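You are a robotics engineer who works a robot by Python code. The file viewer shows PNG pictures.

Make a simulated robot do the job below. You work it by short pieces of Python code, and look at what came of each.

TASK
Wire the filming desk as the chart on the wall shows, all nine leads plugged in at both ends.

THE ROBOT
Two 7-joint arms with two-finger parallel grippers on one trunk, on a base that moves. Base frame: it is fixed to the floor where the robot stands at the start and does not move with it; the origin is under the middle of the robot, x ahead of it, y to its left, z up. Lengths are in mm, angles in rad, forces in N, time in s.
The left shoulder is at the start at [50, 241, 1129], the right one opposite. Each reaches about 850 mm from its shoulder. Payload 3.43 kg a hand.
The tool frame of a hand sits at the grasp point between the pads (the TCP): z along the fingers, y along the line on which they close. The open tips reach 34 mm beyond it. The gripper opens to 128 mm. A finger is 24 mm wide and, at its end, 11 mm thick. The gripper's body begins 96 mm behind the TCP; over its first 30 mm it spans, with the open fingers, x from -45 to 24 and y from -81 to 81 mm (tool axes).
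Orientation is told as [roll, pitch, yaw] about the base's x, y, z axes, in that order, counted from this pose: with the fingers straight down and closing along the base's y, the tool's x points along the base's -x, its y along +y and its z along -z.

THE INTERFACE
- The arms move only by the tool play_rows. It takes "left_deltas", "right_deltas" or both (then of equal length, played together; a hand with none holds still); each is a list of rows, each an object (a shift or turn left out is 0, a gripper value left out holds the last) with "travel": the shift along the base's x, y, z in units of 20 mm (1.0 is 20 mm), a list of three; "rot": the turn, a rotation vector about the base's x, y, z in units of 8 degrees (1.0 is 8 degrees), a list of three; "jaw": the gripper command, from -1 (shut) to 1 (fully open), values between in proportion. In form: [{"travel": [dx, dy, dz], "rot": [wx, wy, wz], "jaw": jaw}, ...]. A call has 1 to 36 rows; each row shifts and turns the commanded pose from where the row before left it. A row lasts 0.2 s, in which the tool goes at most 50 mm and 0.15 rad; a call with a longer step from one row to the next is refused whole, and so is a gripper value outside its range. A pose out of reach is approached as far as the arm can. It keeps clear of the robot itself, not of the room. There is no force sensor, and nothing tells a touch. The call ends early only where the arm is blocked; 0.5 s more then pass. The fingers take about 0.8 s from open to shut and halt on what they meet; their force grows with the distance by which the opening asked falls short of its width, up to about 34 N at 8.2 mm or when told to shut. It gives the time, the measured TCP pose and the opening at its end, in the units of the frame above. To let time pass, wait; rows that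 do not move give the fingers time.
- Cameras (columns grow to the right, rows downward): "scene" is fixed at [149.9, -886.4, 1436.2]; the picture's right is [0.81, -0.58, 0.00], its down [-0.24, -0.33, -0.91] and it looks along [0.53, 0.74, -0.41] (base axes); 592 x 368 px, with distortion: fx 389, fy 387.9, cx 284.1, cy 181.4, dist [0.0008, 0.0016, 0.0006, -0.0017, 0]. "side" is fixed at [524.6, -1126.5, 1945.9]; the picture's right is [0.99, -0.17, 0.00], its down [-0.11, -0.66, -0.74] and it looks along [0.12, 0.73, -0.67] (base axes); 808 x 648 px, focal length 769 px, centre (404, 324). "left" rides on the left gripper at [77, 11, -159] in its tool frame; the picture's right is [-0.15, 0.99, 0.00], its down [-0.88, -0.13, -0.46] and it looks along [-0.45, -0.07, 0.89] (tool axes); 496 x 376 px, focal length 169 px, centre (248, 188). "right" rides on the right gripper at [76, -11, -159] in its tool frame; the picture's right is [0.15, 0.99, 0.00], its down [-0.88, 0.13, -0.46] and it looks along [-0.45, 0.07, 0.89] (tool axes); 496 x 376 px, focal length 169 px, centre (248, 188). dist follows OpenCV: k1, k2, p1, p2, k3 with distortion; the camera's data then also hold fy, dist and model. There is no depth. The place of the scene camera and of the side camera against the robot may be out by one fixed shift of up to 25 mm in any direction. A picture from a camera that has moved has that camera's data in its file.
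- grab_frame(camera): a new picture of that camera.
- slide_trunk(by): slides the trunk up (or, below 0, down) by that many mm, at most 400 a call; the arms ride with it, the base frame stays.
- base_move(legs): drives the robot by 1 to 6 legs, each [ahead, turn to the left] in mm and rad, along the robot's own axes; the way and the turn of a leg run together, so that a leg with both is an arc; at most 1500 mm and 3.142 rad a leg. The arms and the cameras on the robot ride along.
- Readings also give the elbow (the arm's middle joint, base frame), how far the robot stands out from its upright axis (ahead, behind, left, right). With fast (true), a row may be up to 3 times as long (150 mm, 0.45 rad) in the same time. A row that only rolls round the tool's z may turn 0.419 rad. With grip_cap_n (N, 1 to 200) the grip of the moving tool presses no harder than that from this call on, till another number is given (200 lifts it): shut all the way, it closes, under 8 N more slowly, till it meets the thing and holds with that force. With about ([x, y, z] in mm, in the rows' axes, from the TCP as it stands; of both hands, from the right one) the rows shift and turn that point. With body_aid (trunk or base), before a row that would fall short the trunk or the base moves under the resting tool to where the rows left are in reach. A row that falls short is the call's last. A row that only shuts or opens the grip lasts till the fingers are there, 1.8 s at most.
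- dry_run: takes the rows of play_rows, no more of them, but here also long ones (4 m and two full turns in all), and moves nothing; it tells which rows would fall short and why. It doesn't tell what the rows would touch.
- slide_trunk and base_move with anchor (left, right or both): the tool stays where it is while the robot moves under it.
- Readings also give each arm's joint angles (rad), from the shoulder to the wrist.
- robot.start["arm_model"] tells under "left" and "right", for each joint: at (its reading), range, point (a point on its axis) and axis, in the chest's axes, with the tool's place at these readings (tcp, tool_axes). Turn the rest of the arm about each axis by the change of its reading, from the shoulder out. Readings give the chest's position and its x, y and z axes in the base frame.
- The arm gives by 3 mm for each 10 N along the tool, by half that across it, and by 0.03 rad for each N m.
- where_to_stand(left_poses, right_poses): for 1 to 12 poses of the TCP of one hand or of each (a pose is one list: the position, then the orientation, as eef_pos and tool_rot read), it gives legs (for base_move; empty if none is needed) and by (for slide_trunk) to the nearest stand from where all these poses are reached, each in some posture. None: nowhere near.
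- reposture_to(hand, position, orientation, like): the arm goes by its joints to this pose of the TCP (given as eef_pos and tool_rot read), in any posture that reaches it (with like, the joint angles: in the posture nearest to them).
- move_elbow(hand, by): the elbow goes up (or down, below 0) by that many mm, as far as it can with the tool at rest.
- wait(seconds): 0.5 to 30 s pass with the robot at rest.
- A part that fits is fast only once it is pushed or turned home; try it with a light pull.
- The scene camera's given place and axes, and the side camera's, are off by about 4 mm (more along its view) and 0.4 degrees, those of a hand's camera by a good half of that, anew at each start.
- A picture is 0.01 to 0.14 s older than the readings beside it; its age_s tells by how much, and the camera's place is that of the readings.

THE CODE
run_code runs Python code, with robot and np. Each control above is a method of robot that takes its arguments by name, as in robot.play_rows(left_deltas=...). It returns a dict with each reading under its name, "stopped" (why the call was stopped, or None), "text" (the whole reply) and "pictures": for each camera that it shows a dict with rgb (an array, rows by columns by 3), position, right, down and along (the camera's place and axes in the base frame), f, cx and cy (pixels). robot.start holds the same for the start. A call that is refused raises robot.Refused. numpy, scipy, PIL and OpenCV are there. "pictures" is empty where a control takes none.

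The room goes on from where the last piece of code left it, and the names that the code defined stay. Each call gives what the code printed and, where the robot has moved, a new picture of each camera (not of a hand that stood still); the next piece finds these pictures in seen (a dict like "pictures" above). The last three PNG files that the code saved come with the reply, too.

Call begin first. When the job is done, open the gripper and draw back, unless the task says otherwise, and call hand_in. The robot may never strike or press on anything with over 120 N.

Request:
begin()

```text
The code runs in /workdir/runs/start0.
clock: 0.0
left_eef_pos: [359.9, 98.4, 1200.8]
left_tool_rot: [-0.002, 0.001, 0.002]
left_gripper_width: 127.8
left_joint angles: [2.18, 0.435, -1.335, 1.571, -0.96, 2.011, -1.794]
left_elbow: [282.8, 355.7, 1299.3]
right_eef_pos: [404.1, -174.1, 1257.0]
right_tool_rot: [0.002, -0.002, -0.003]
right_gripper_width: 128.2
right_joint angles: [2.501, 0.49, -1.789, 1.288, -0.827, 2.011, -2.264]
right_elbow: [224.3, -370.4, 1353.1]
trunk travel left (down, up): [-300.0, 101.0]
robot x, y, heading: [-1.4, 0.6, 0.0]
stands out: [452.0, 280.0, 420.0, 439.0]
chest position: [-0.2, -0.7, 1129.5]
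chest axes: [[1.0, 0.0, 0.0], [0.0, 1.0, 0.0], [0.0, 0.0, 1.0]]
at 0 s; pictures: scene, right, left, side
```

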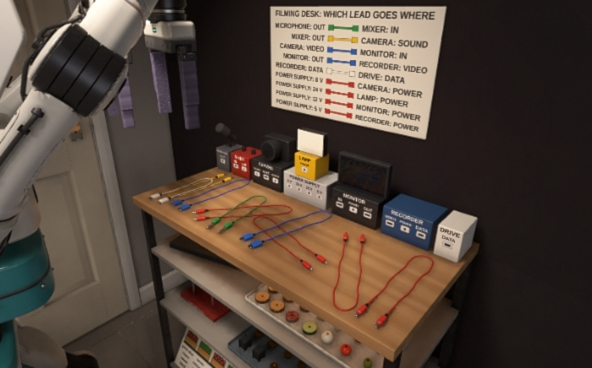

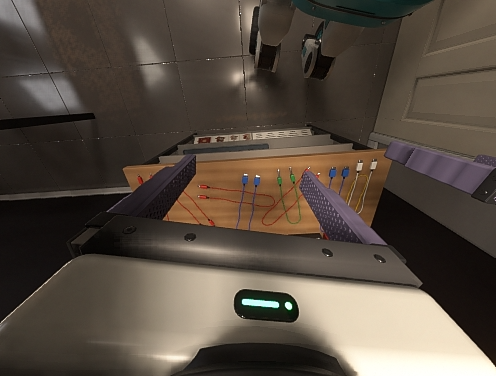

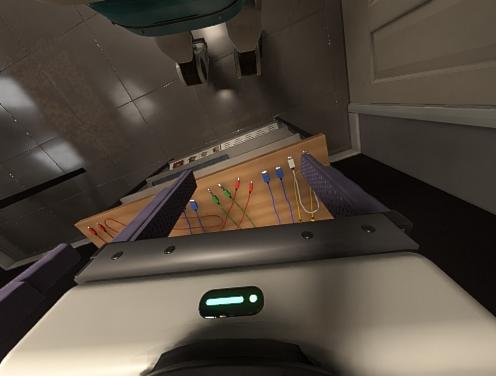

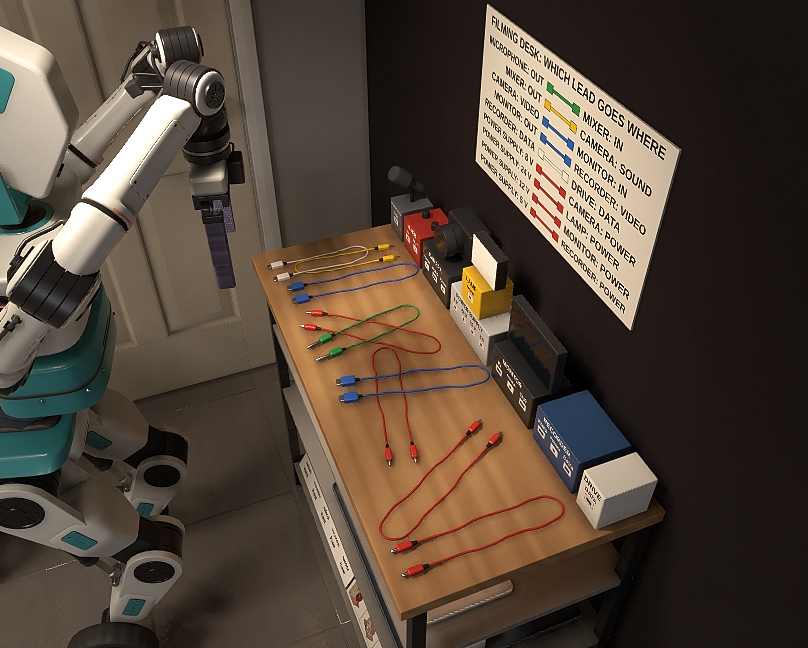

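```python
import numpy as np, cv2, os, json
from PIL import Image
print(os.getcwd())
S=robot.start
print(S.keys())
for k,v in S['pictures'].items():
    print(k,{a:(b if a!='rgb' else b.shape) for a,b in v.items()})
print(S['arm_model'])
def crop(img,x0,y0,x1,y1,s,name):
    c=img[y0:y1,x0:x1]
    c=cv2.resize(c,None,fx=s,fy=s,interpolation=cv2.INTER_CUBIC)
    Image.fromarray(c).save(name)
crop(S['pictures']['scene']['rgb'],260,0,460,150,6,'a.png')
crop(S['pictures']['side']['rgb'],460,0,700,340,4,'b.png')
crop(S['pictures']['scene']['rgb'],200,110,490,280,5,'c.png')
```

```text
/workdir/runs/start0
dict_keys(['stopped', 'text', 'clock', 'left_eef_pos', 'left_tool_rot', 'left_gripper_width', 'left_joint angles', 'left_elbow', 'right_eef_pos', 'right_tool_rot', 'right_gripper_width', 'right_joint angles', 'right_elbow', 'trunk travel left (down, up)', 'robot x, y, heading', 'stands out', 'chest position', 'chest axes', 'pictures', 'arm_model'])
scene {'position': array([ 149.9, -886.4, 1436.2]), 'right': array([ 0.8124, -0.5831,  0.    ]), 'down': array([-0.2398, -0.3342, -0.9115]), 'along': array([ 0.5314,  0.7405, -0.4113]), 'f': 389.0, 'cx': 284.1, 'cy': 181.4, 'fy': 387.9, 'dist': array([ 0.0008,  0.0016,  0.0006, -0.0017,  0.    ]), 'model': 'radial', 'age_s': 0.054, 'rgb': (368, 592, 3)}
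right {'position': array([ 327. , -186.1, 1416.6]), 'right': array([-0.1455,  0.9893,  0.0019]), 'down': array([0.8807, 0.1287, 0.4559]), 'along': array([ 0.4508,  0.068 , -0.89  ]), 'f': 169.3, 'cx': 248.0, 'cy': 188.0, 'age_s': 0.047, 'rgb': (376, 496, 3)}
left {'position': array([ 283.8,  110.1, 1359.5]), 'right': array([ 0.1453,  0.9894, -0.0018]), 'down': array([ 0.8817, -0.1286,  0.4539]), 'along': array([ 0.4489, -0.0676, -0.891 ]), 'f': 169.3, 'cx': 248.0, 'cy': 188.0, 'age_s': 0.03, 'rgb': (376, 496, 3)}
side {'position': array([  524.6, -1126.5,  1945.9]), 'right': array([ 0.9859, -0.1672,  0.    ]), 'down': array([-0.1123, -0.6622, -0.7408]), 'along': array([ 0.1239,  0.7304, -0.6717]), 'f': 768.7, 'cx': 404.0, 'cy': 324.0, 'age_s': 0.091, 'rgb': (648, 808, 3)}
{'left': {'at': [2.18044, 0.43476, -1.33448, 1.5708, -0.95923, 2.00992, -1.79402], 'range': [[-1.15192, 2.96706], [-0.40143, 2.56563], [-2.56563, 2.56563], [0.03491, 2.51327], [-2.86234, 2.86234], [-2.00713, 2.00713], [-3.00197, 3.00197]], 'point': [[50.0, 176.7, 0.0], [50.0, 241.1, 0.0], [119.2, 280.3, 48.3], [284.5, 354.1, 169.5], [318.8, 277.9, 220.8], [359.9, 98.0, 307.8], [359.9, 97.9, 252.8]], 'axis': [[0.0, -1.0, 0.0], [-0.5726, 0.0, 0.8199], [-0.7436, -0.4212, -0.5193], [0.6375, -0.2123, -0.7406], [-0.2017, 0.8818, -0.4263], [0.9748, 0.2229, -0.0001], [-0.0002, 0.0013, 1.0]], 'slides': [False, False, False, False, False, False, False], 'tcp': [360.0, 97.7, 71.8], 'tool_axes': [[-1.0, -0.0016, -0.0002], [-0.0016, 1.0, -0.0013], [0.0002, -0.0013, -1.0]]}, 'right': {'at': [2.50018, 0.49026, -1.78914, 1.28718, -0.82764, 2.00992, -2.26352], 'range': [[-1.15192, 2.96706], [-0.40143, 2.56563], [-2.56563, 2.56563], [0.03491, 2.51327], [-2.86234, 2.86234], [-2.00713, 2.00713], [-3.00197, 3.00197]], 'point':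 [[50.0, -176.8, 0.0], [50.0, -241.2, 0.0], [99.1, -284.9, 65.7], [222.6, -369.9, 223.9], [285.7, -317.0, 277.1], [403.7, -175.2, 364.3], [403.8, -175.1, 309.3]], 'axis': [[0.0, -1.0, 0.0], [0.8013, 0.0, -0.5983], [0.5278, -0.4709, 0.7069], [-0.7212, 0.191, 0.6658], [0.5783, 0.6951, 0.427], [-0.7687, 0.6396, 0.0], [0.0013, 0.0016, -1.0]], 'slides': [False, False, False, False, False, False, False], 'tcp': [404.0, -174.9, 128.3], 'tool_axes': [[-1.0, 0.0012, -0.0013], [0.0012, 1.0, 0.0016], [0.0013, 0.0016, -1.0]]}}
at 0 s; pictures: a.png, b.png, c.png
```

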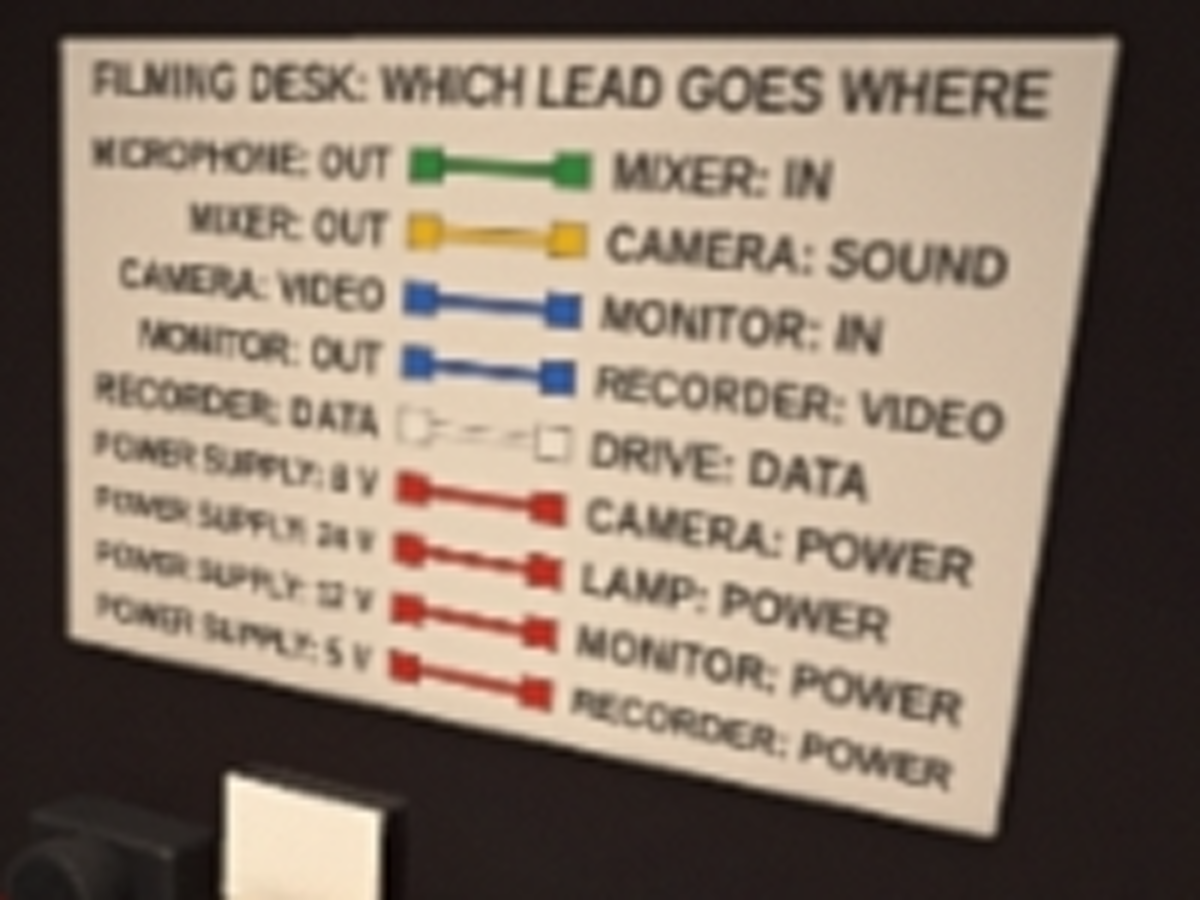

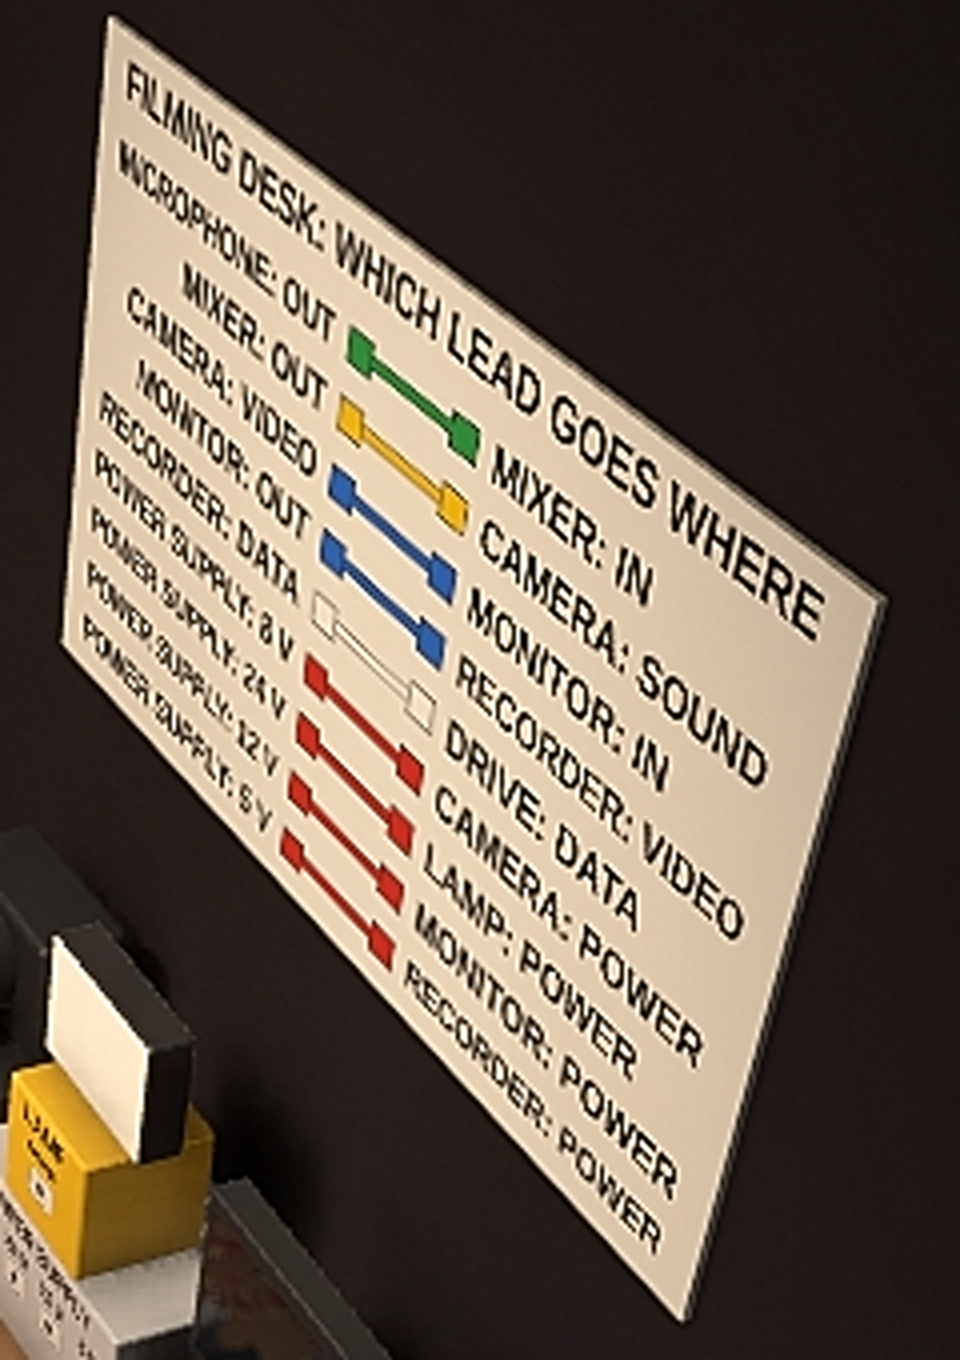

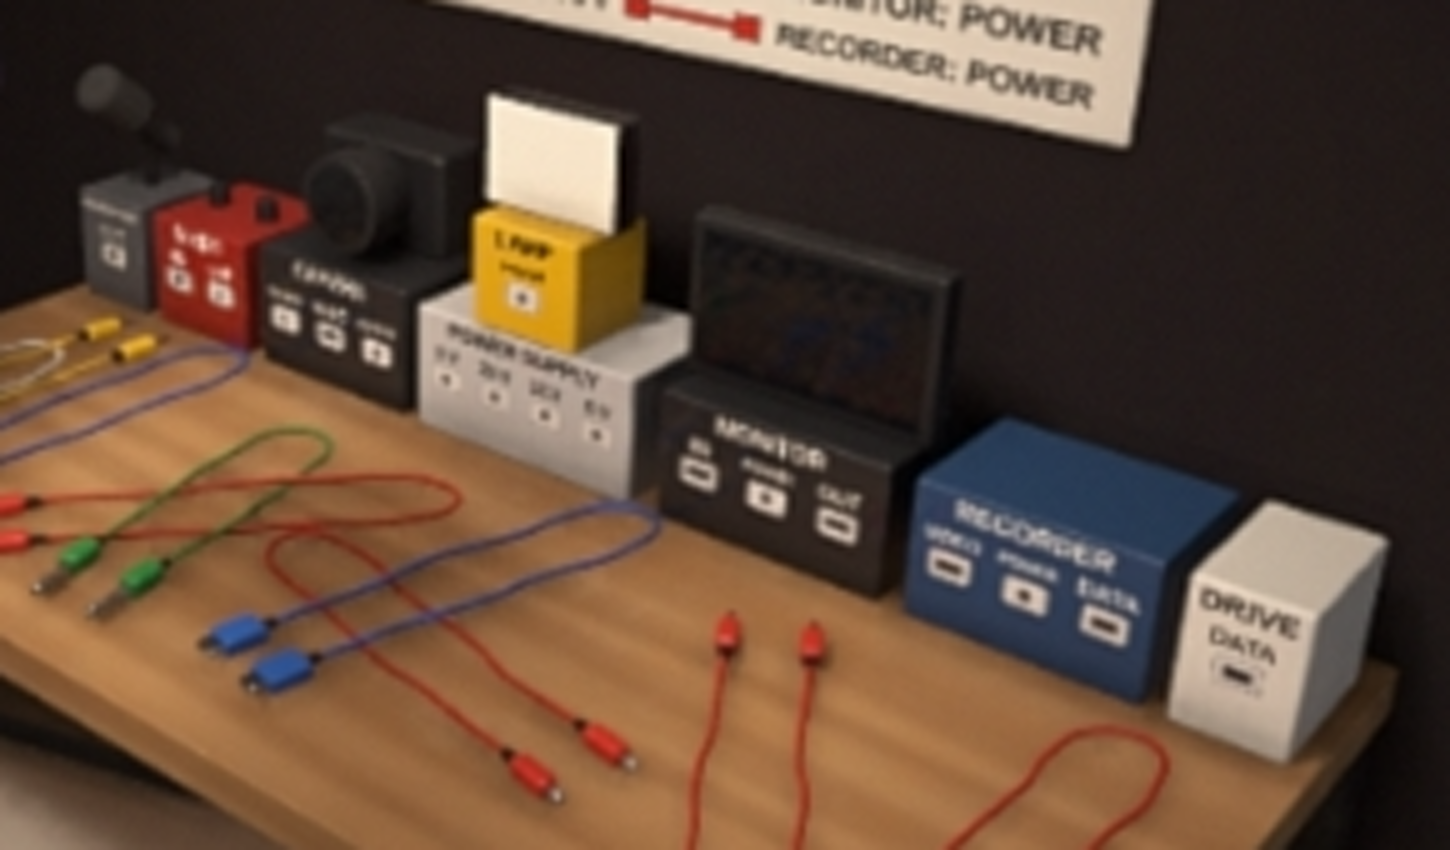

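```python
import time
from scipy.spatial.transform import Rotation as Rot
np.set_printoptions(precision=2,suppress=True,linewidth=160)
def ray(c,u,v):
    d=c['along']+c['right']*(u-c['cx'])/c['f']+c['down']*(v-c['cy'])/c.get('fy',c['f'])
    return d/np.linalg.norm(d)
def proj(c,P):
    P=np.asarray(P,float)-c['position']
    z=P@c['along']
    return np.stack([c['cx']+c['f']*(P@c['right'])/z, c['cy']+c.get('fy',c['f'])*(P@c['down'])/z],-1)
def tri(obs):
    A=np.zeros((3,3));b=np.zeros(3)
    for c,u,v in obs:
        d=ray(c,u,v);M=np.eye(3)-np.outer(d,d);A+=M;b+=M@c['position']
    P=np.linalg.solve(A,b)
    return P,[np.round(proj(c,P)-[u,v],1).tolist() for c,u,v in obs]
def onz(c,u,v,z):
    d=ray(c,u,v);return c['position']+d*(z-c['position'][2])/d[2]
def onx(c,u,v,x):
    d=ray(c,u,v);return c['position']+d*(x-c['position'][0])/d[0]
sc=S['pictures']['scene'];sd=S['pictures']['side']
for n,a,b in [('far-left front',(133,197),(252,257)),('near front',(388,359),(402,613)),('near back',(479,244),(664,511)),('drive socket',(447.5,245),(590,503)),('lamp socket',(304.3,169.5),(470,298)),('blue1',(247,236.5),(347,381)),('red',(307,265),(389,455)),('red3',(346,237),(474,427)),('chart tr',(446,6),(680,149))]:
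    print(n,tri([(sc,*a),(sd,*b)]))
crop(sd['rgb'],240,160,540,420,4,'a.png')
crop(sd['rgb'],360,340,680,620,4,'b.png')
```

```text
far-left front (array([415.29, 342.53, 859.3 ]), [[-0.2, -0.1], [0.2, 0.2]])
near front (array([ 617.29, -566.39,  831.62]), [[-1.6, -2.1], [0.5, 3.0]])
near back (array([1068.53, -480.92,  867.39]), [[-0.9, -0.9], [0.6, 1.8]])
drive socket (array([ 938.82, -467.96,  905.86]), [[-0.4, -0.4], [0.3, 0.8]])
lamp socket (array([842.13, -25.88, 980.03]), [[-0.4, -0.4], [0.5, 0.8]])
blue1 (array([ 587.89, -103.35,  872.21]), [[-0.4, -0.4], [0.4, 0.7]])
red (array([ 640.24, -294.14,  871.99]), [[-0.8, -0.8], [0.6, 1.4]])
red3 (array([ 801.18, -259.35,  873.76]), [[-0.9, -0.9], [0.7, 1.7]])
chart tr (array([1032.86, -299.29, 1437.79]), [[-0.4, -0.4], [0.5, 0.9]])
at 0 s; pictures: a.png, b.png
```

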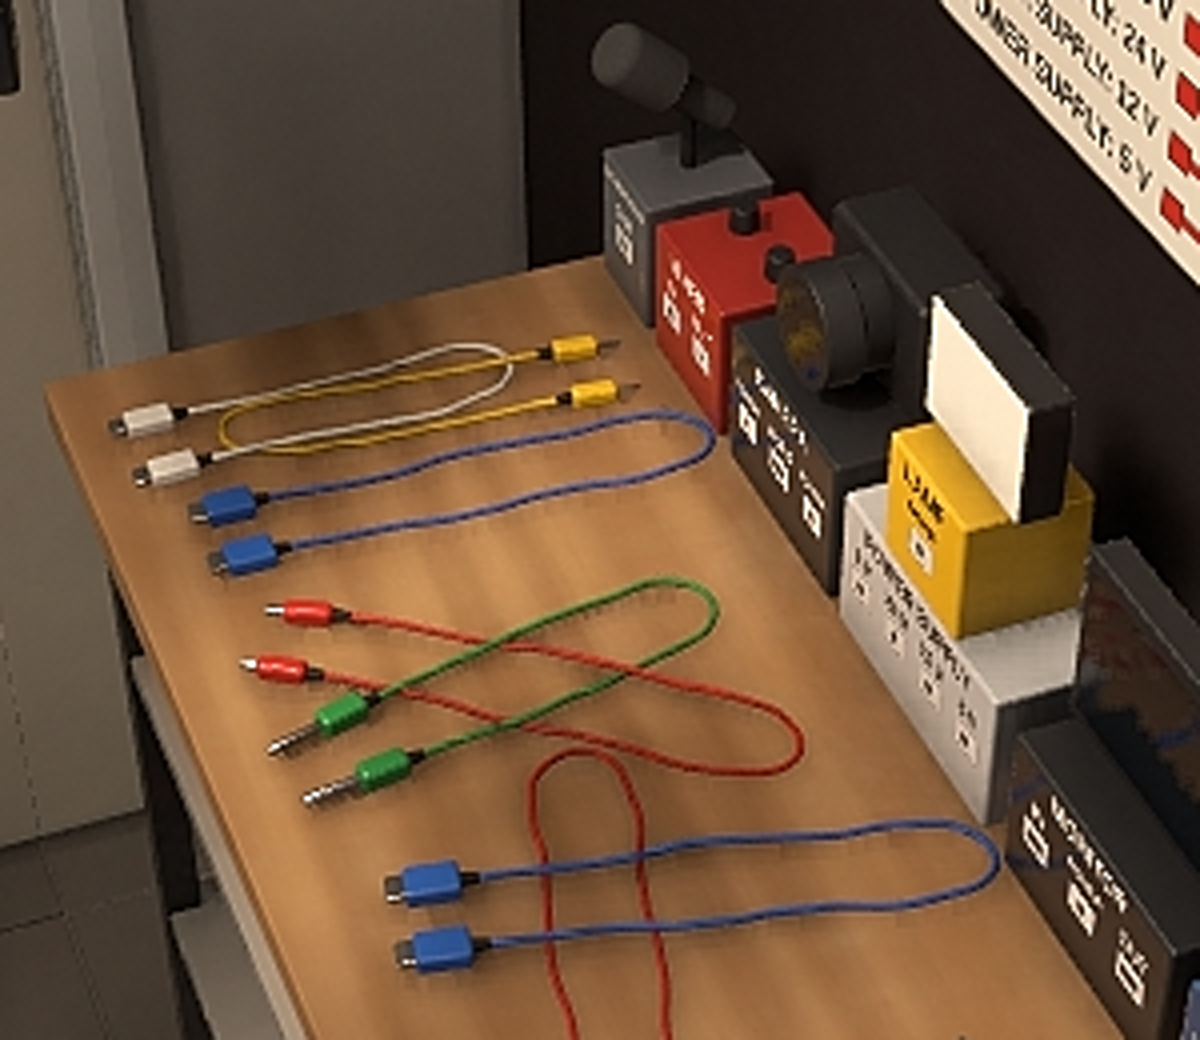

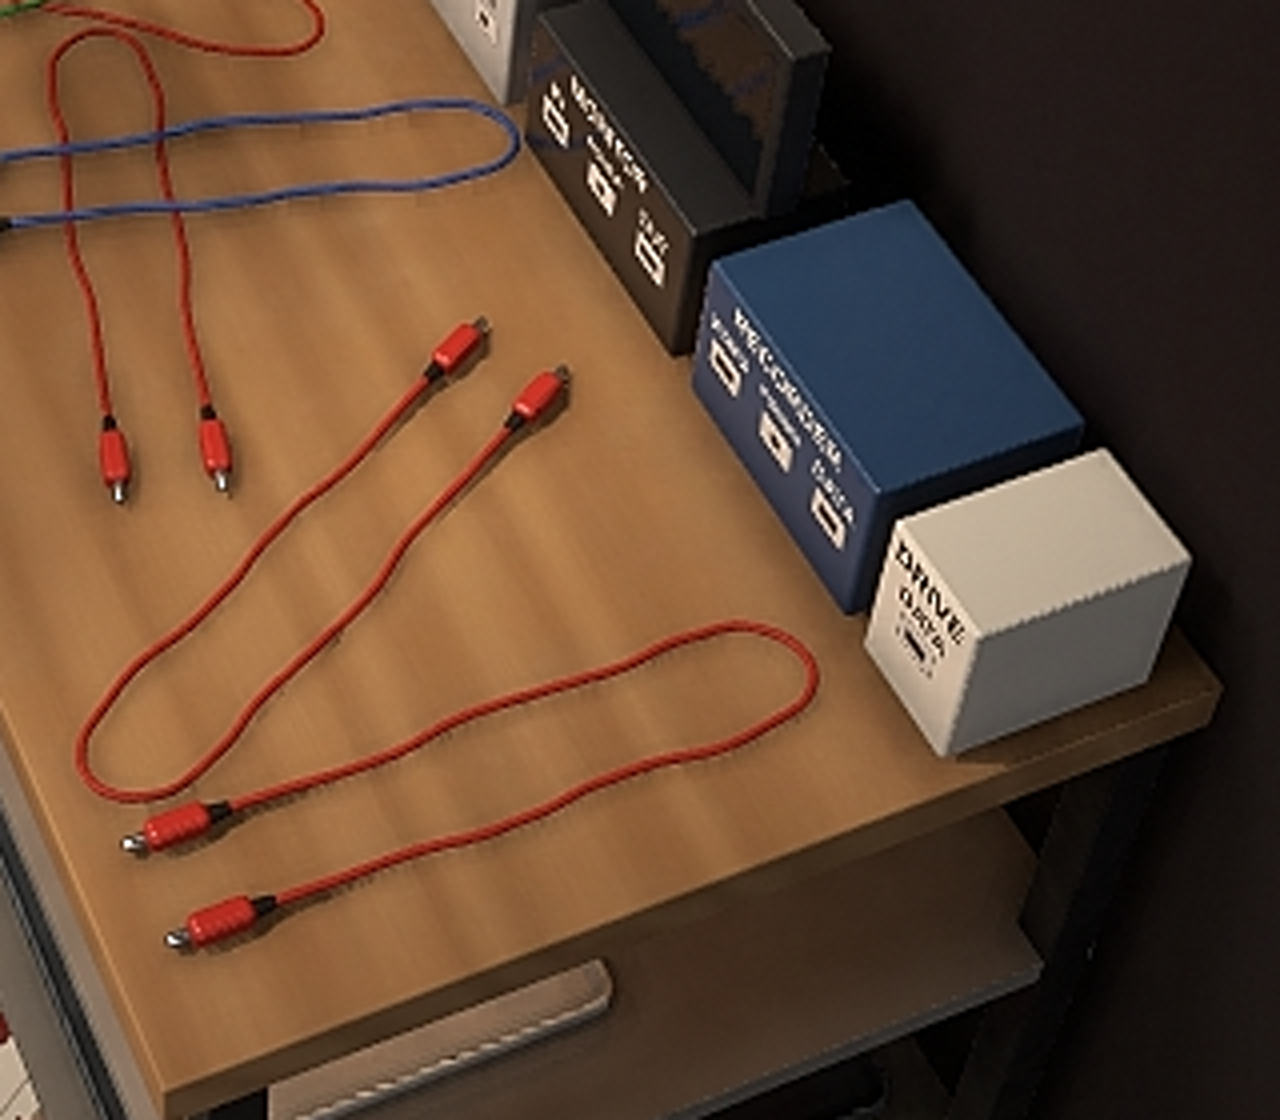

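```python
L=S['pictures']['left'];R=S['pictures']['right']
crop(L['rgb'],120,0,360,130,4,'a.png')
crop(R['rgb'],200,0,440,130,4,'b.png')
print(tri([(L,193,85),(R,262,70)]))
print(tri([(L,250,76),(R,315,78)]))
d=ray(sd,187,468); 
for y in [150,100,-100,-150]:
    for px in [(187,468),(182,560),(157,640)]:
        d=ray(sd,*px); print(y,px, sd['position']+d*(y-sd['position'][1])/d[1])
print(tri([(L,325,134),(R,386,150)]), tri([(L,73,222),(R,123,168)]))
for p in [(252,257),(402,613),(664,511)]: print(onz(sd,*p,862))
```

```text
(array([ 180.1 , -137.27,  429.17]), [[0.3, 0.9], [0.1, -1.0]])
(array([176.57, 133.14, 410.29]), [[-0.1, -0.4], [-0.1, 0.4]])
150 (187, 468) [181.91 150.   362.9 ]
150 (182, 560) [ 91.31 150.   -48.85]
150 (157, 640) [ -71.52  150.   -488.45]
100 (187, 468) [195.33 100.   424.91]
100 (182, 560) [108.28 100.    29.29]
100 (157, 640) [ -48.17  100.   -393.1 ]
-100 (187, 468) [ 249.03 -100.    672.93]
-100 (182, 560) [ 176.17 -100.    341.82]
-100 (157, 640) [  45.23 -100.    -11.69]
-150 (187, 468) [ 262.45 -150.    734.93]
-150 (182, 560) [ 193.14 -150.    419.95]
-150 (157, 640) [  68.58 -150.     83.66]
(array([409.91, 337.78, 802.46]), [[0.0, 0.2], [0.0, -0.1]]) (array([ 583.52, -578.44,  868.6 ]), [[0.7, 1.6], [-0.2, -1.8]])
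[415.23 339.53 862.  ]
[ 614.85 -576.83  862.  ]
[1071.75 -474.11  862.  ]
at 0 s; pictures: a.png, b.png
```

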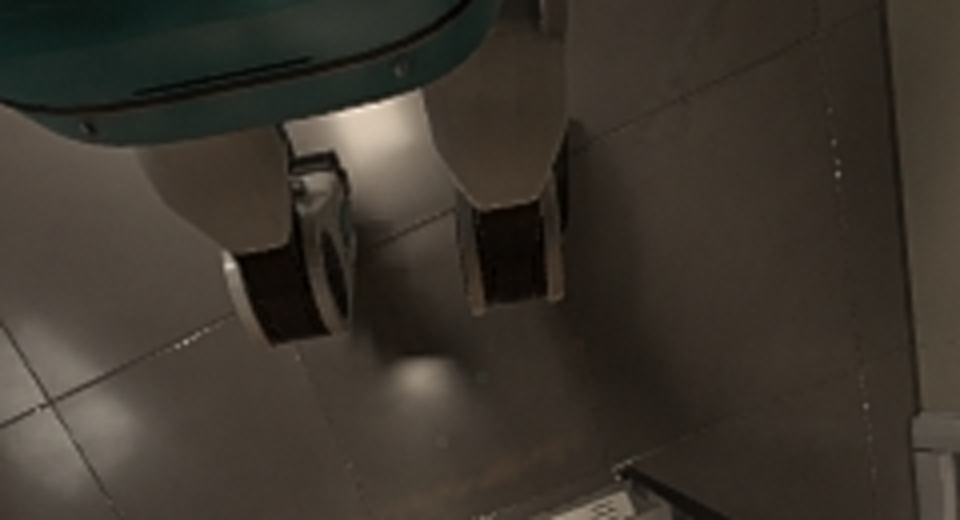

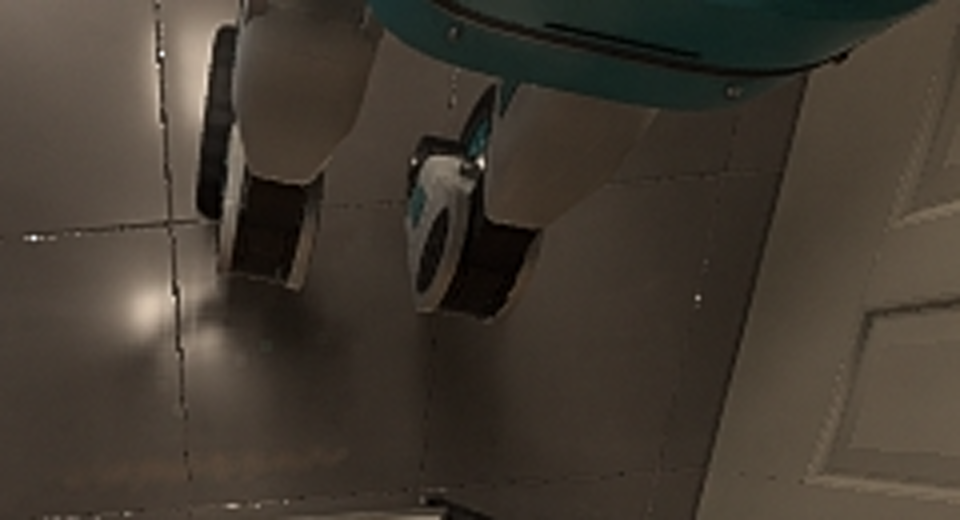

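```python
R0=np.diag([-1.,1,-1])
def rpy2R(r): return Rot.from_euler('xyz',r).as_matrix()@R0
def R2rpy(M): return Rot.from_matrix(M@R0.T).as_euler('xyz')
AM=S['arm_model']
def fk(h,q,full=False):
    m=AM[h];Rr=np.eye(3);t=np.zeros(3);axs=[];pts=[]
    for i in range(7):
        a=np.array(m['axis'][i]);a=a/np.linalg.norm(a);p=np.array(m['point'][i])
        axs.append(Rr@a);pts.append(Rr@p+t)
        Ri=Rot.from_rotvec(a*(q[i]-m['at'][i])).as_matrix()
        t=Rr@(p-Ri@p)+t;Rr=Rr@Ri
    P=Rr@np.array(m['tcp'])+t;M=Rr@np.array(m['tool_axes']).T
    return (P,M,np.array(axs),np.array(pts)) if full else (P,M)
for h in ['left','right']:
    print(fk(h,np.zeros(7),True))
st=dict(S)
def upd(r):
    global st
    for k,v in r.items():
        if k!='pictures': st[k]=v
    if r.get('stopped'): print('STOPPED:',r['stopped'])
    return r
r=upd(robot.base_move(legs=[[0,-0.775],[274,0],[0,0.775+0.216]]))
print(r['text'])
```

```text
(array([  49.88,  241.21, -845.99]), array([[-1., -0., -0.],
       [-0.,  1., -0.],
       [ 0., -0., -1.]]), array([[ 0., -1.,  0.],
       [ 1.,  0., -0.],
       [ 0., -0.,  1.],
       [-0., -1., -0.],
       [-0.,  0.,  1.],
       [ 0., -1.,  0.],
       [ 0.,  0.,  1.]]), array([[  50.  ,  176.7 ,    0.  ],
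       [  50.  ,  241.1 ,    0.  ],
       [  49.98,  241.11,  -93.05],
       [  69.92,  241.17, -309.99],
       [  49.86,  241.12, -405.97],
       [  49.84,  241.16, -609.99],
       [  49.81,  241.17, -664.99]]))
(array([  49.95, -241.21, -846.  ]), array([[-1., -0.,  0.],
       [-0.,  1.,  0.],
       [-0.,  0., -1.]]), array([[ 0., -1.,  0.],
       [-1.,  0., -0.],
       [ 0., -0., -1.],
       [-0., -1., -0.],
       [ 0.,  0., -1.],
       [-0., -1., -0.],
       [ 0.,  0., -1.]]), array([[  50.  , -176.8 ,    0.  ],
       [  50.  , -241.2 ,    0.  ],
       [  49.97, -241.13,  -92.94],
       [  69.95, -241.16, -309.97],
       [  50.02, -241.17, -405.96],
       [  49.97, -241.14, -610.  ],
       [  49.95, -241.13, -665.  ]]))
clock: 6.7
left_eef_pos: [527.4, -14.4, 1200.0]
left_tool_rot: [-0.004, -0.001, 0.226]
left_gripper_width: 127.8
left_joint angles: [2.18, 0.435, -1.333, 1.571, -0.96, 2.011, -1.794]
left_elbow: [397.2, 216.6, 1299.9]
right_eef_pos: [630.2, -269.7, 1258.0]
right_tool_rot: [0.002, -0.002, 0.222]
right_gripper_width: 128.2
right_joint angles: [2.499, 0.49, -1.785, 1.286, -0.829, 2.012, -2.262]
right_elbow: [497.5, -500.7, 1349.3]
trunk travel left (down, up): [-300.0, 101.0]
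robot x, y, heading: [198.9, -188.9, 0.22]
stands out: [452.0, 280.0, 420.0, 439.0]
chest position: [198.9, -190.1, 1129.5]
chest axes: [[0.975, 0.2221, 0.0], [-0.2221, 0.975, -0.0001], [0.0, 0.0001, 1.0]]
at 7 s; pictures: scene, right, left, side
```

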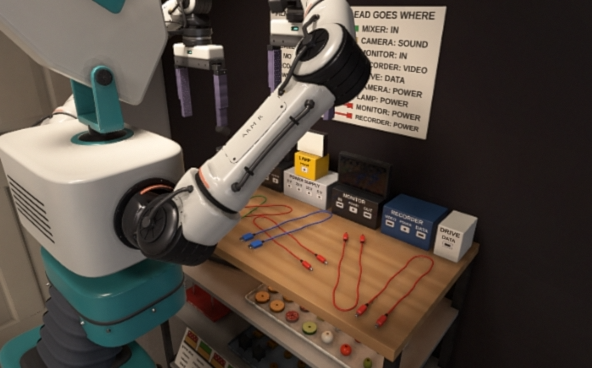

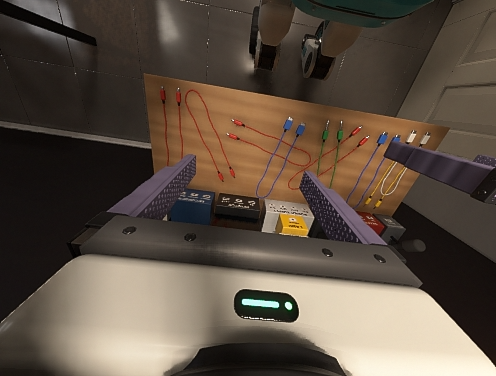

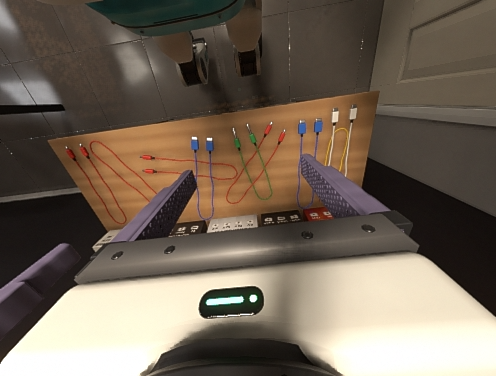

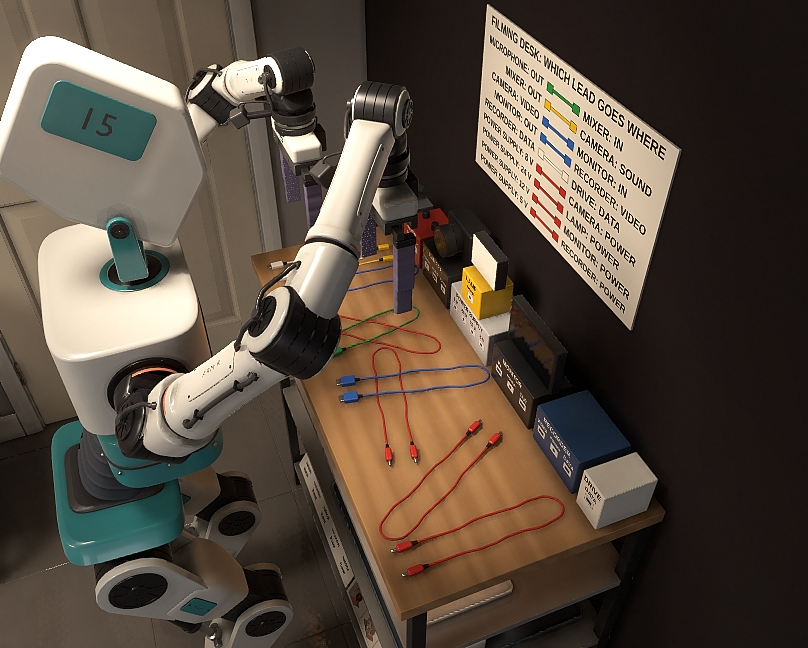

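```python
PHI=0.216
def Rz(a): return Rot.from_euler('z',a).as_matrix()
def Ry(a): return Rot.from_euler('y',a).as_matrix()
def Rx(a): return Rot.from_euler('x',a).as_matrix()
RD=Rz(PHI)
def D2B(p): return np.asarray(p,float)@RD.T
def B2D(p): return np.asarray(p,float)@RD
rad=np.radians;deg=np.degrees
def TR(yaw,tilt,roll=0):
    "tool rotation in desk frame: heading yaw (deg), fingers tilted forward by tilt; camera behind"
    return Rz(rad(yaw))@Rx(rad(roll))@Ry(-rad(tilt))@R0
def pose(h):
    return B2D(st[h+'_eef_pos']), RD.T@rpy2R(st[h+'_tool_rot'])
def chest():
    return B2D(st['chest position']), RD.T@np.array(st['chest axes']).T
RNG=np.array(AM['left']['range'])
def ik(h,P,M,ch=None,n=72):
    cp,cR=ch if ch is not None else chest()
    s=1 if h=='left' else -1
    P=cR.T@(np.asarray(P,float)-cp);M=cR.T@M
    W=P-236*M[:,2]-np.array([50,s*241.2,0]);d=np.linalg.norm(W)
    l1=np.hypot(20,310);l2=np.hypot(20,300)
    c=(d*d-l1*l1-l2*l2)/(2*l1*l2)
    if abs(c)>1: return np.zeros((0,7)),np.zeros((0,3))
    q4=np.arccos(c)+np.arctan2(20,310)+np.arctan2(20,300)
    E=np.array([20,0,-310.]);R4=Ry(-q4);W0=E+R4@np.array([-20,0,-300.])
    ax=np.cross(W0,W);Ra=Rot.from_rotvec(ax/np.linalg.norm(ax)*np.arctan2(np.linalg.norm(ax),W0@W))
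    Rs=Rot.from_rotvec(np.outer(np.arange(n)*2*np.pi/n,W/d))*Ra
    e=Rs.as_euler('YXZ');Rsm=Rs.as_matrix()
    Rw=np.einsum('nji,jk->nik',Rsm@R4,M@R0)
    w=Rot.from_matrix(Rw).as_euler('ZYZ')
    out=[];el=[]
    wr=lambda a:(a+np.pi)%(2*np.pi)-np.pi
    for ee in (e,np.c_[e[:,0]+np.pi,np.pi-e[:,1],e[:,2]+np.pi]):
        for ww in (w,np.c_[w[:,0]+np.pi,-w[:,1],w[:,2]+np.pi]):
            q=wr(np.c_[-ee[:,0],s*ee[:,1],s*ee[:,2],np.full(n,q4),s*ww[:,0],-ww[:,1],s*ww[:,2]])
            ok=np.all((q>RNG[:,0])&(q<RNG[:,1]),1)
            out.append(q[ok]);el.append(((Rsm@E+np.array([50,s*241.2,0]))@cR.T+cp)[ok])
    return np.vstack(out),np.vstack(el)
def margin(q): return np.minimum(q-RNG[:,0],RNG[:,1]-q).min(-1)
def best(h,P,M,ch=None):
    q,el=ik(h,P,M,ch)
    if len(q)==0: return None
    m=margin(q);i=m.argmax();return m[i],q[i],el[i]
print(chest(),pose('left'),pose('right'))
q,el=ik('left',*pose('left'));i=np.abs(q-st['left_joint angles']).sum(1).argmin();print(q[i],st['left_joint angles'])
def camD(c):
    c=dict(c)
    for k in ['position','right','down','along']: c[k]=B2D(c[k])
    return c
sdD=camD(sd);scD=camD(sc)
PL={'white':[(277,265),(282,277)],'yellow':[(384,247),(389,258.5)],'blue1':[(297,286.5),(302,298.5)],'red1':[(317,313),(311,327)],'green':[(325.5,338),(336,352)],'blue2':[(347.5,380.5),(350.5,397)],'red2':[(389,454),(414,451)],'red3':[(474,427),(494.5,439)],'red4':[(404,546),(415,570)]}
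for k,v in PL.items(): print(k,[onz(sdD,*p,868) for p in v])
for n,p in [('mic',(396,220)),('mixin',(407.5,238)),('mixout',(415,249)),('c1',(426.5,265)),('c2',(434.5,277)),('c3',(443,289)),('p1',(455.5,308)),('p2',(463.5,319.5)),('p3',(472.5,332)),('p4',(481,345.5)),('m1',(499,370)),('m2',(510.5,387)),('m3',(522.5,405)),('r1',(542,432)),('r2',(554,451)),('r3',(567,470)),('drv',(589,502))]:
    print(n,onz(sdD,*p,906))
```

```text
(array([ 153.54, -228.31, 1129.5 ]), array([[ 1.  , -0.01,  0.  ],
       [ 0.01,  1.  ,  0.  ],
       [ 0.  , -0.  ,  1.  ]])) (array([ 512.06, -127.1 , 1200.  ]), array([[-1.  , -0.01,  0.  ],
       [-0.01,  1.  , -0.  ],
       [-0.  , -0.  , -1.  ]])) (array([ 557.75, -398.5 , 1258.  ]), array([[-1.  , -0.01,  0.  ],
       [-0.01,  1.  ,  0.  ],
       [-0.  ,  0.  , -1.  ]]))
[ 2.24  0.45 -1.42  1.58 -0.92  1.96 -1.83] [2.18, 0.435, -1.333, 1.571, -0.96, 2.011, -1.794]
white [array([522.89, 183.72, 868.  ]), array([521.86, 137.02, 868.  ])]
yellow [array([773.66, 156.5 , 868.  ]), array([768.52, 110.75, 868.  ])]
blue1 [array([543.66,  92.13, 868.  ]), array([542.29,  48.56, 868.  ])]
red1 [array([558.31,  -9.18, 868.  ]), array([533.68, -46.7 , 868.  ])]
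green [array([551.46, -89.87, 868.  ]), array([ 558.51, -136.95,  868.  ])]
blue2 [array([ 554.38, -220.23,  868.  ]), array([ 545.72, -263.04,  868.  ])]
red2 [array([ 564.35, -416.33,  868.  ]), array([ 607.68, -426.67,  868.  ])]
red3 [array([ 729.95, -416.78,  868.  ]), array([ 751.81, -455.7 ,  868.  ])]
red4 [array([ 520.35, -595.67,  868.  ]), array([ 520.42, -640.79,  868.  ])]
mic [820.44 197.54 906.  ]
mixin [818.34 120.34 906.  ]
mixout [818.11  74.96 906.  ]
c1 [818.99  11.27 906.  ]
c2 [818.37 -33.94 906.  ]
c3 [818.75 -77.91 906.  ]
p1 [ 817.51 -143.61  906.  ]
p2 [ 817.6  -181.96  906.  ]
p3 [ 818.26 -222.45  906.  ]
p4 [ 816.74 -263.7   906.  ]
m1 [ 818.62 -336.56  906.  ]
m2 [ 818.17 -383.67  906.  ]
m3 [ 817.41 -431.19  906.  ]
r1 [ 818.76 -499.47  906.  ]
r2 [ 816.94 -543.73  906.  ]
r3 [ 816.75 -586.62  906.  ]
drv [ 816.59 -654.71  906.  ]
at 7 s; pictures: none, as the robot has not moved
```

```python
cmd={h:pose(h) for h in ['left','right']}
def jawv(w): return float(np.clip(w/64-1,-1,1))
def mkrows(P0,M0,P1,M1,step=30,astep=0.13,n=None):
    dP=D2B(P1-P0);dr=D2B(Rot.from_matrix(M1@M0.T).as_rotvec())
    if n is None: n=max(1,int(np.ceil(max(np.linalg.norm(dP)/step,np.linalg.norm(dr)/astep))))
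    return [{'travel':(dP/n/20).tolist(),'rot':(dr/n/rad(8)).tolist()} for _ in range(n)]
def perr(h):
    P,M=pose(h);Pc,Mc=cmd[h]
    return P-Pc,deg(Rot.from_matrix(M@Mc.T).as_rotvec())
def show(h):
    e=perr(h);q=np.array(st[h+'_joint angles'])
    print(h,'P',pose(h)[0],'err',e[0],e[1],'w',st[h+'_gripper_width'],'q',q,'m %.2f'%margin(q))
def go(h,P=None,M=None,step=30,astep=0.13,jaw=None,quiet=False,**kw):
    P0,M0=cmd[h]
    P=P0 if P is None else np.asarray(P,float);M=M0 if M is None else M
    rows=mkrows(P0,M0,P,M,step,astep)
    if jaw is not None: rows[0]['jaw']=jawv(jaw)
    for i in range(0,len(rows),36):
        r=upd(robot.play_rows(**{h+'_deltas':rows[i:i+36]},**kw))
        if r['stopped']:
            print(r['text'][:600]);cmd[h]=pose(h);return False
    cmd[h]=(P,M)
    if not quiet: show(h)
    return True
def dry(h,P,M):
    rows=mkrows(*cmd[h],np.asarray(P,float),M,n=12)
    return robot.dry_run(**{h+'_deltas':rows})['text']
print(dry('right',[640,-500,1050],TR(0,25)))
print(dry('left',[640,40,1050],TR(0,25)))
print(best('right',[640,-500,1050],TR(0,25)))
for t in [0,20,30,45]:
  print(t,[None if (b:=best('right',[800,v,930],TR(0,t))) is None else round(b[0],2) for v in [-655,-500,-350,-200,-50]])
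for yaw in [-180,-150,-120,-90,0,90,120,150,180]:
  print(yaw,[None if (b:=best('right',[550,v,895],TR(yaw,0))) is None else round(b[0],2) for v in [-640,-420,-250,-100,50]],[None if (b:=best('right',[550,v,895],TR(yaw,20))) is None else round(b[0],2) for v in [-640,-420,-250,-100,50]])
```

```text
every row is in reach
every row is in reach
(np.float64(0.5081284257752263), array([ 2.32,  1.03, -2.01,  2.01,  1.64, -1.35,  0.94]), array([ 341.54, -724.58, 1242.24]))
0 [None, np.float64(0.49), np.float64(0.32), None, None]
20 [np.float64(0.8), np.float64(0.76), np.float64(0.75), np.float64(0.31), None]
30 [np.float64(0.94), np.float64(0.85), np.float64(0.81), np.float64(0.41), None]
45 [np.float64(0.98), np.float64(0.8), np.float64(0.82), np.float64(0.5), None]
-180 [np.float64(0.6), np.float64(0.45), np.float64(0.69), np.float64(0.24), None] [np.float64(0.32), np.float64(0.49), np.float64(0.58), np.float64(0.15), None]
-150 [np.float64(0.6), np.float64(0.45), np.float64(0.69), np.float64(0.24), None] [np.float64(0.33), np.float64(0.47), np.float64(0.47), None, None]
-120 [np.float64(0.6), np.float64(0.45), np.float64(0.69), np.float64(0.24), None] [np.float64(0.35), np.float64(0.44), np.float64(0.42), None, None]
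-90 [np.float64(0.6), np.float64(0.45), np.float64(0.69), np.float64(0.24), None] [np.float64(0.42), np.float64(0.46), np.float64(0.41), None, None]
0 [np.float64(0.6), np.float64(0.45), np.float64(0.69), np.float64(0.24), None] [np.float64(0.32), np.float64(0.15), np.float64(0.43), np.float64(0.24), None]
90 [np.float64(0.6), np.float64(0.45), np.float64(0.69), np.float64(0.24), None] [np.float64(0.68), np.float64(0.44), np.float64(0.55), np.float64(0.51), None]
120 [np.float64(0.6), np.float64(0.45), np.float64(0.69), np.float64(0.24), None] [np.float64(0.49), np.float64(0.61), np.float64(0.72), np.float64(0.45), None]
150 [np.float64(0.6), np.float64(0.45), np.float64(0.69), np.float64(0.24), None] [np.float64(0.37), np.float64(0.6), np.float64(0.69), np.float64(0.32), None]
180 [np.float64(0.6), np.float64(0.45), np.float64(0.69), np.float64(0.24), None] [np.float64(0.32), np.float64(0.49), np.float64(0.58), np.float64(0.15), None]
at 7 s; pictures: scene, side
```

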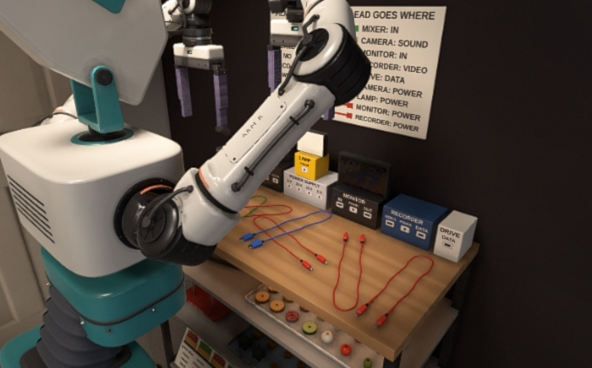

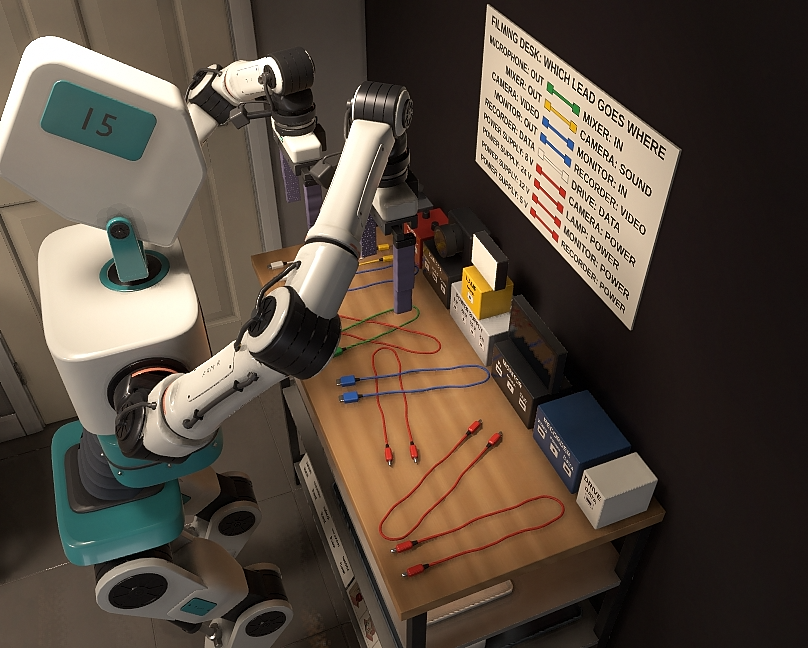

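```python
go('right',[680,-520,1060],TR(0,25))
go('left',[680,40,1060],TR(0,25))
views=[]
def snap(h,tag=''):
    r=upd(robot.grab_frame(camera=h));c=camD(r['pictures'][h]);c['tag']=tag;c['cam']=h
    if h in cmd: c['tcp']=pose(h);c['cmd']=cmd[h];c['w']=st[h+'_gripper_width'];c['q']=np.array(st[h+'_joint angles'])
    views.append(c);return c
go('right',[745,-545,965],TR(0,30),step=20)
go('left',[745,40,965],TR(0,30),step=20)
a=snap('right');b=snap('left')
def zoom(c,x0,y0,x1,y1,s,flip=True):
    im=cv2.resize(c['rgb'][y0:y1,x0:x1],None,fx=s,fy=s,interpolation=cv2.INTER_CUBIC)
    return im[::-1,::-1].copy() if flip else im
def sv(im,n='a.png'): Image.fromarray(im).save(n)
sv(zoom(a,100,100,400,260,4),'a.png');sv(zoom(b,100,100,400,260,4),'b.png')
```

```text
right P [ 680.   -520.23 1059.1 ] err [ 0.   -0.23 -0.9 ] [0.1  0.19 0.22] w 128.2 q [ 2.3   0.98 -2.04  1.81 -1.46  1.32 -2.35] m 0.53
left P [ 679.65   41.81 1060.1 ] err [-0.35  1.81  0.1 ] [0.47 0.25 0.16] w 127.8 q [ 2.03  0.94 -1.69  1.81 -1.58  1.47 -2.28] m 0.53
right P [ 745.52 -544.54  964.4 ] err [ 0.52  0.46 -0.6 ] [-0.05 -0.08  0.09] w 128.2 q [ 2.05  0.96 -2.1   1.71 -1.68  1.02 -2.36] m 0.47
left P [744.7   40.12 965.6 ] err [-0.3   0.12  0.6 ] [0.45 0.09 0.2 ] w 127.8 q [ 1.81  0.88 -1.76  1.71 -1.83  1.2  -2.25] m 0.75
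at 15 s; pictures: scene, right, left, side, a.png, b.png
```

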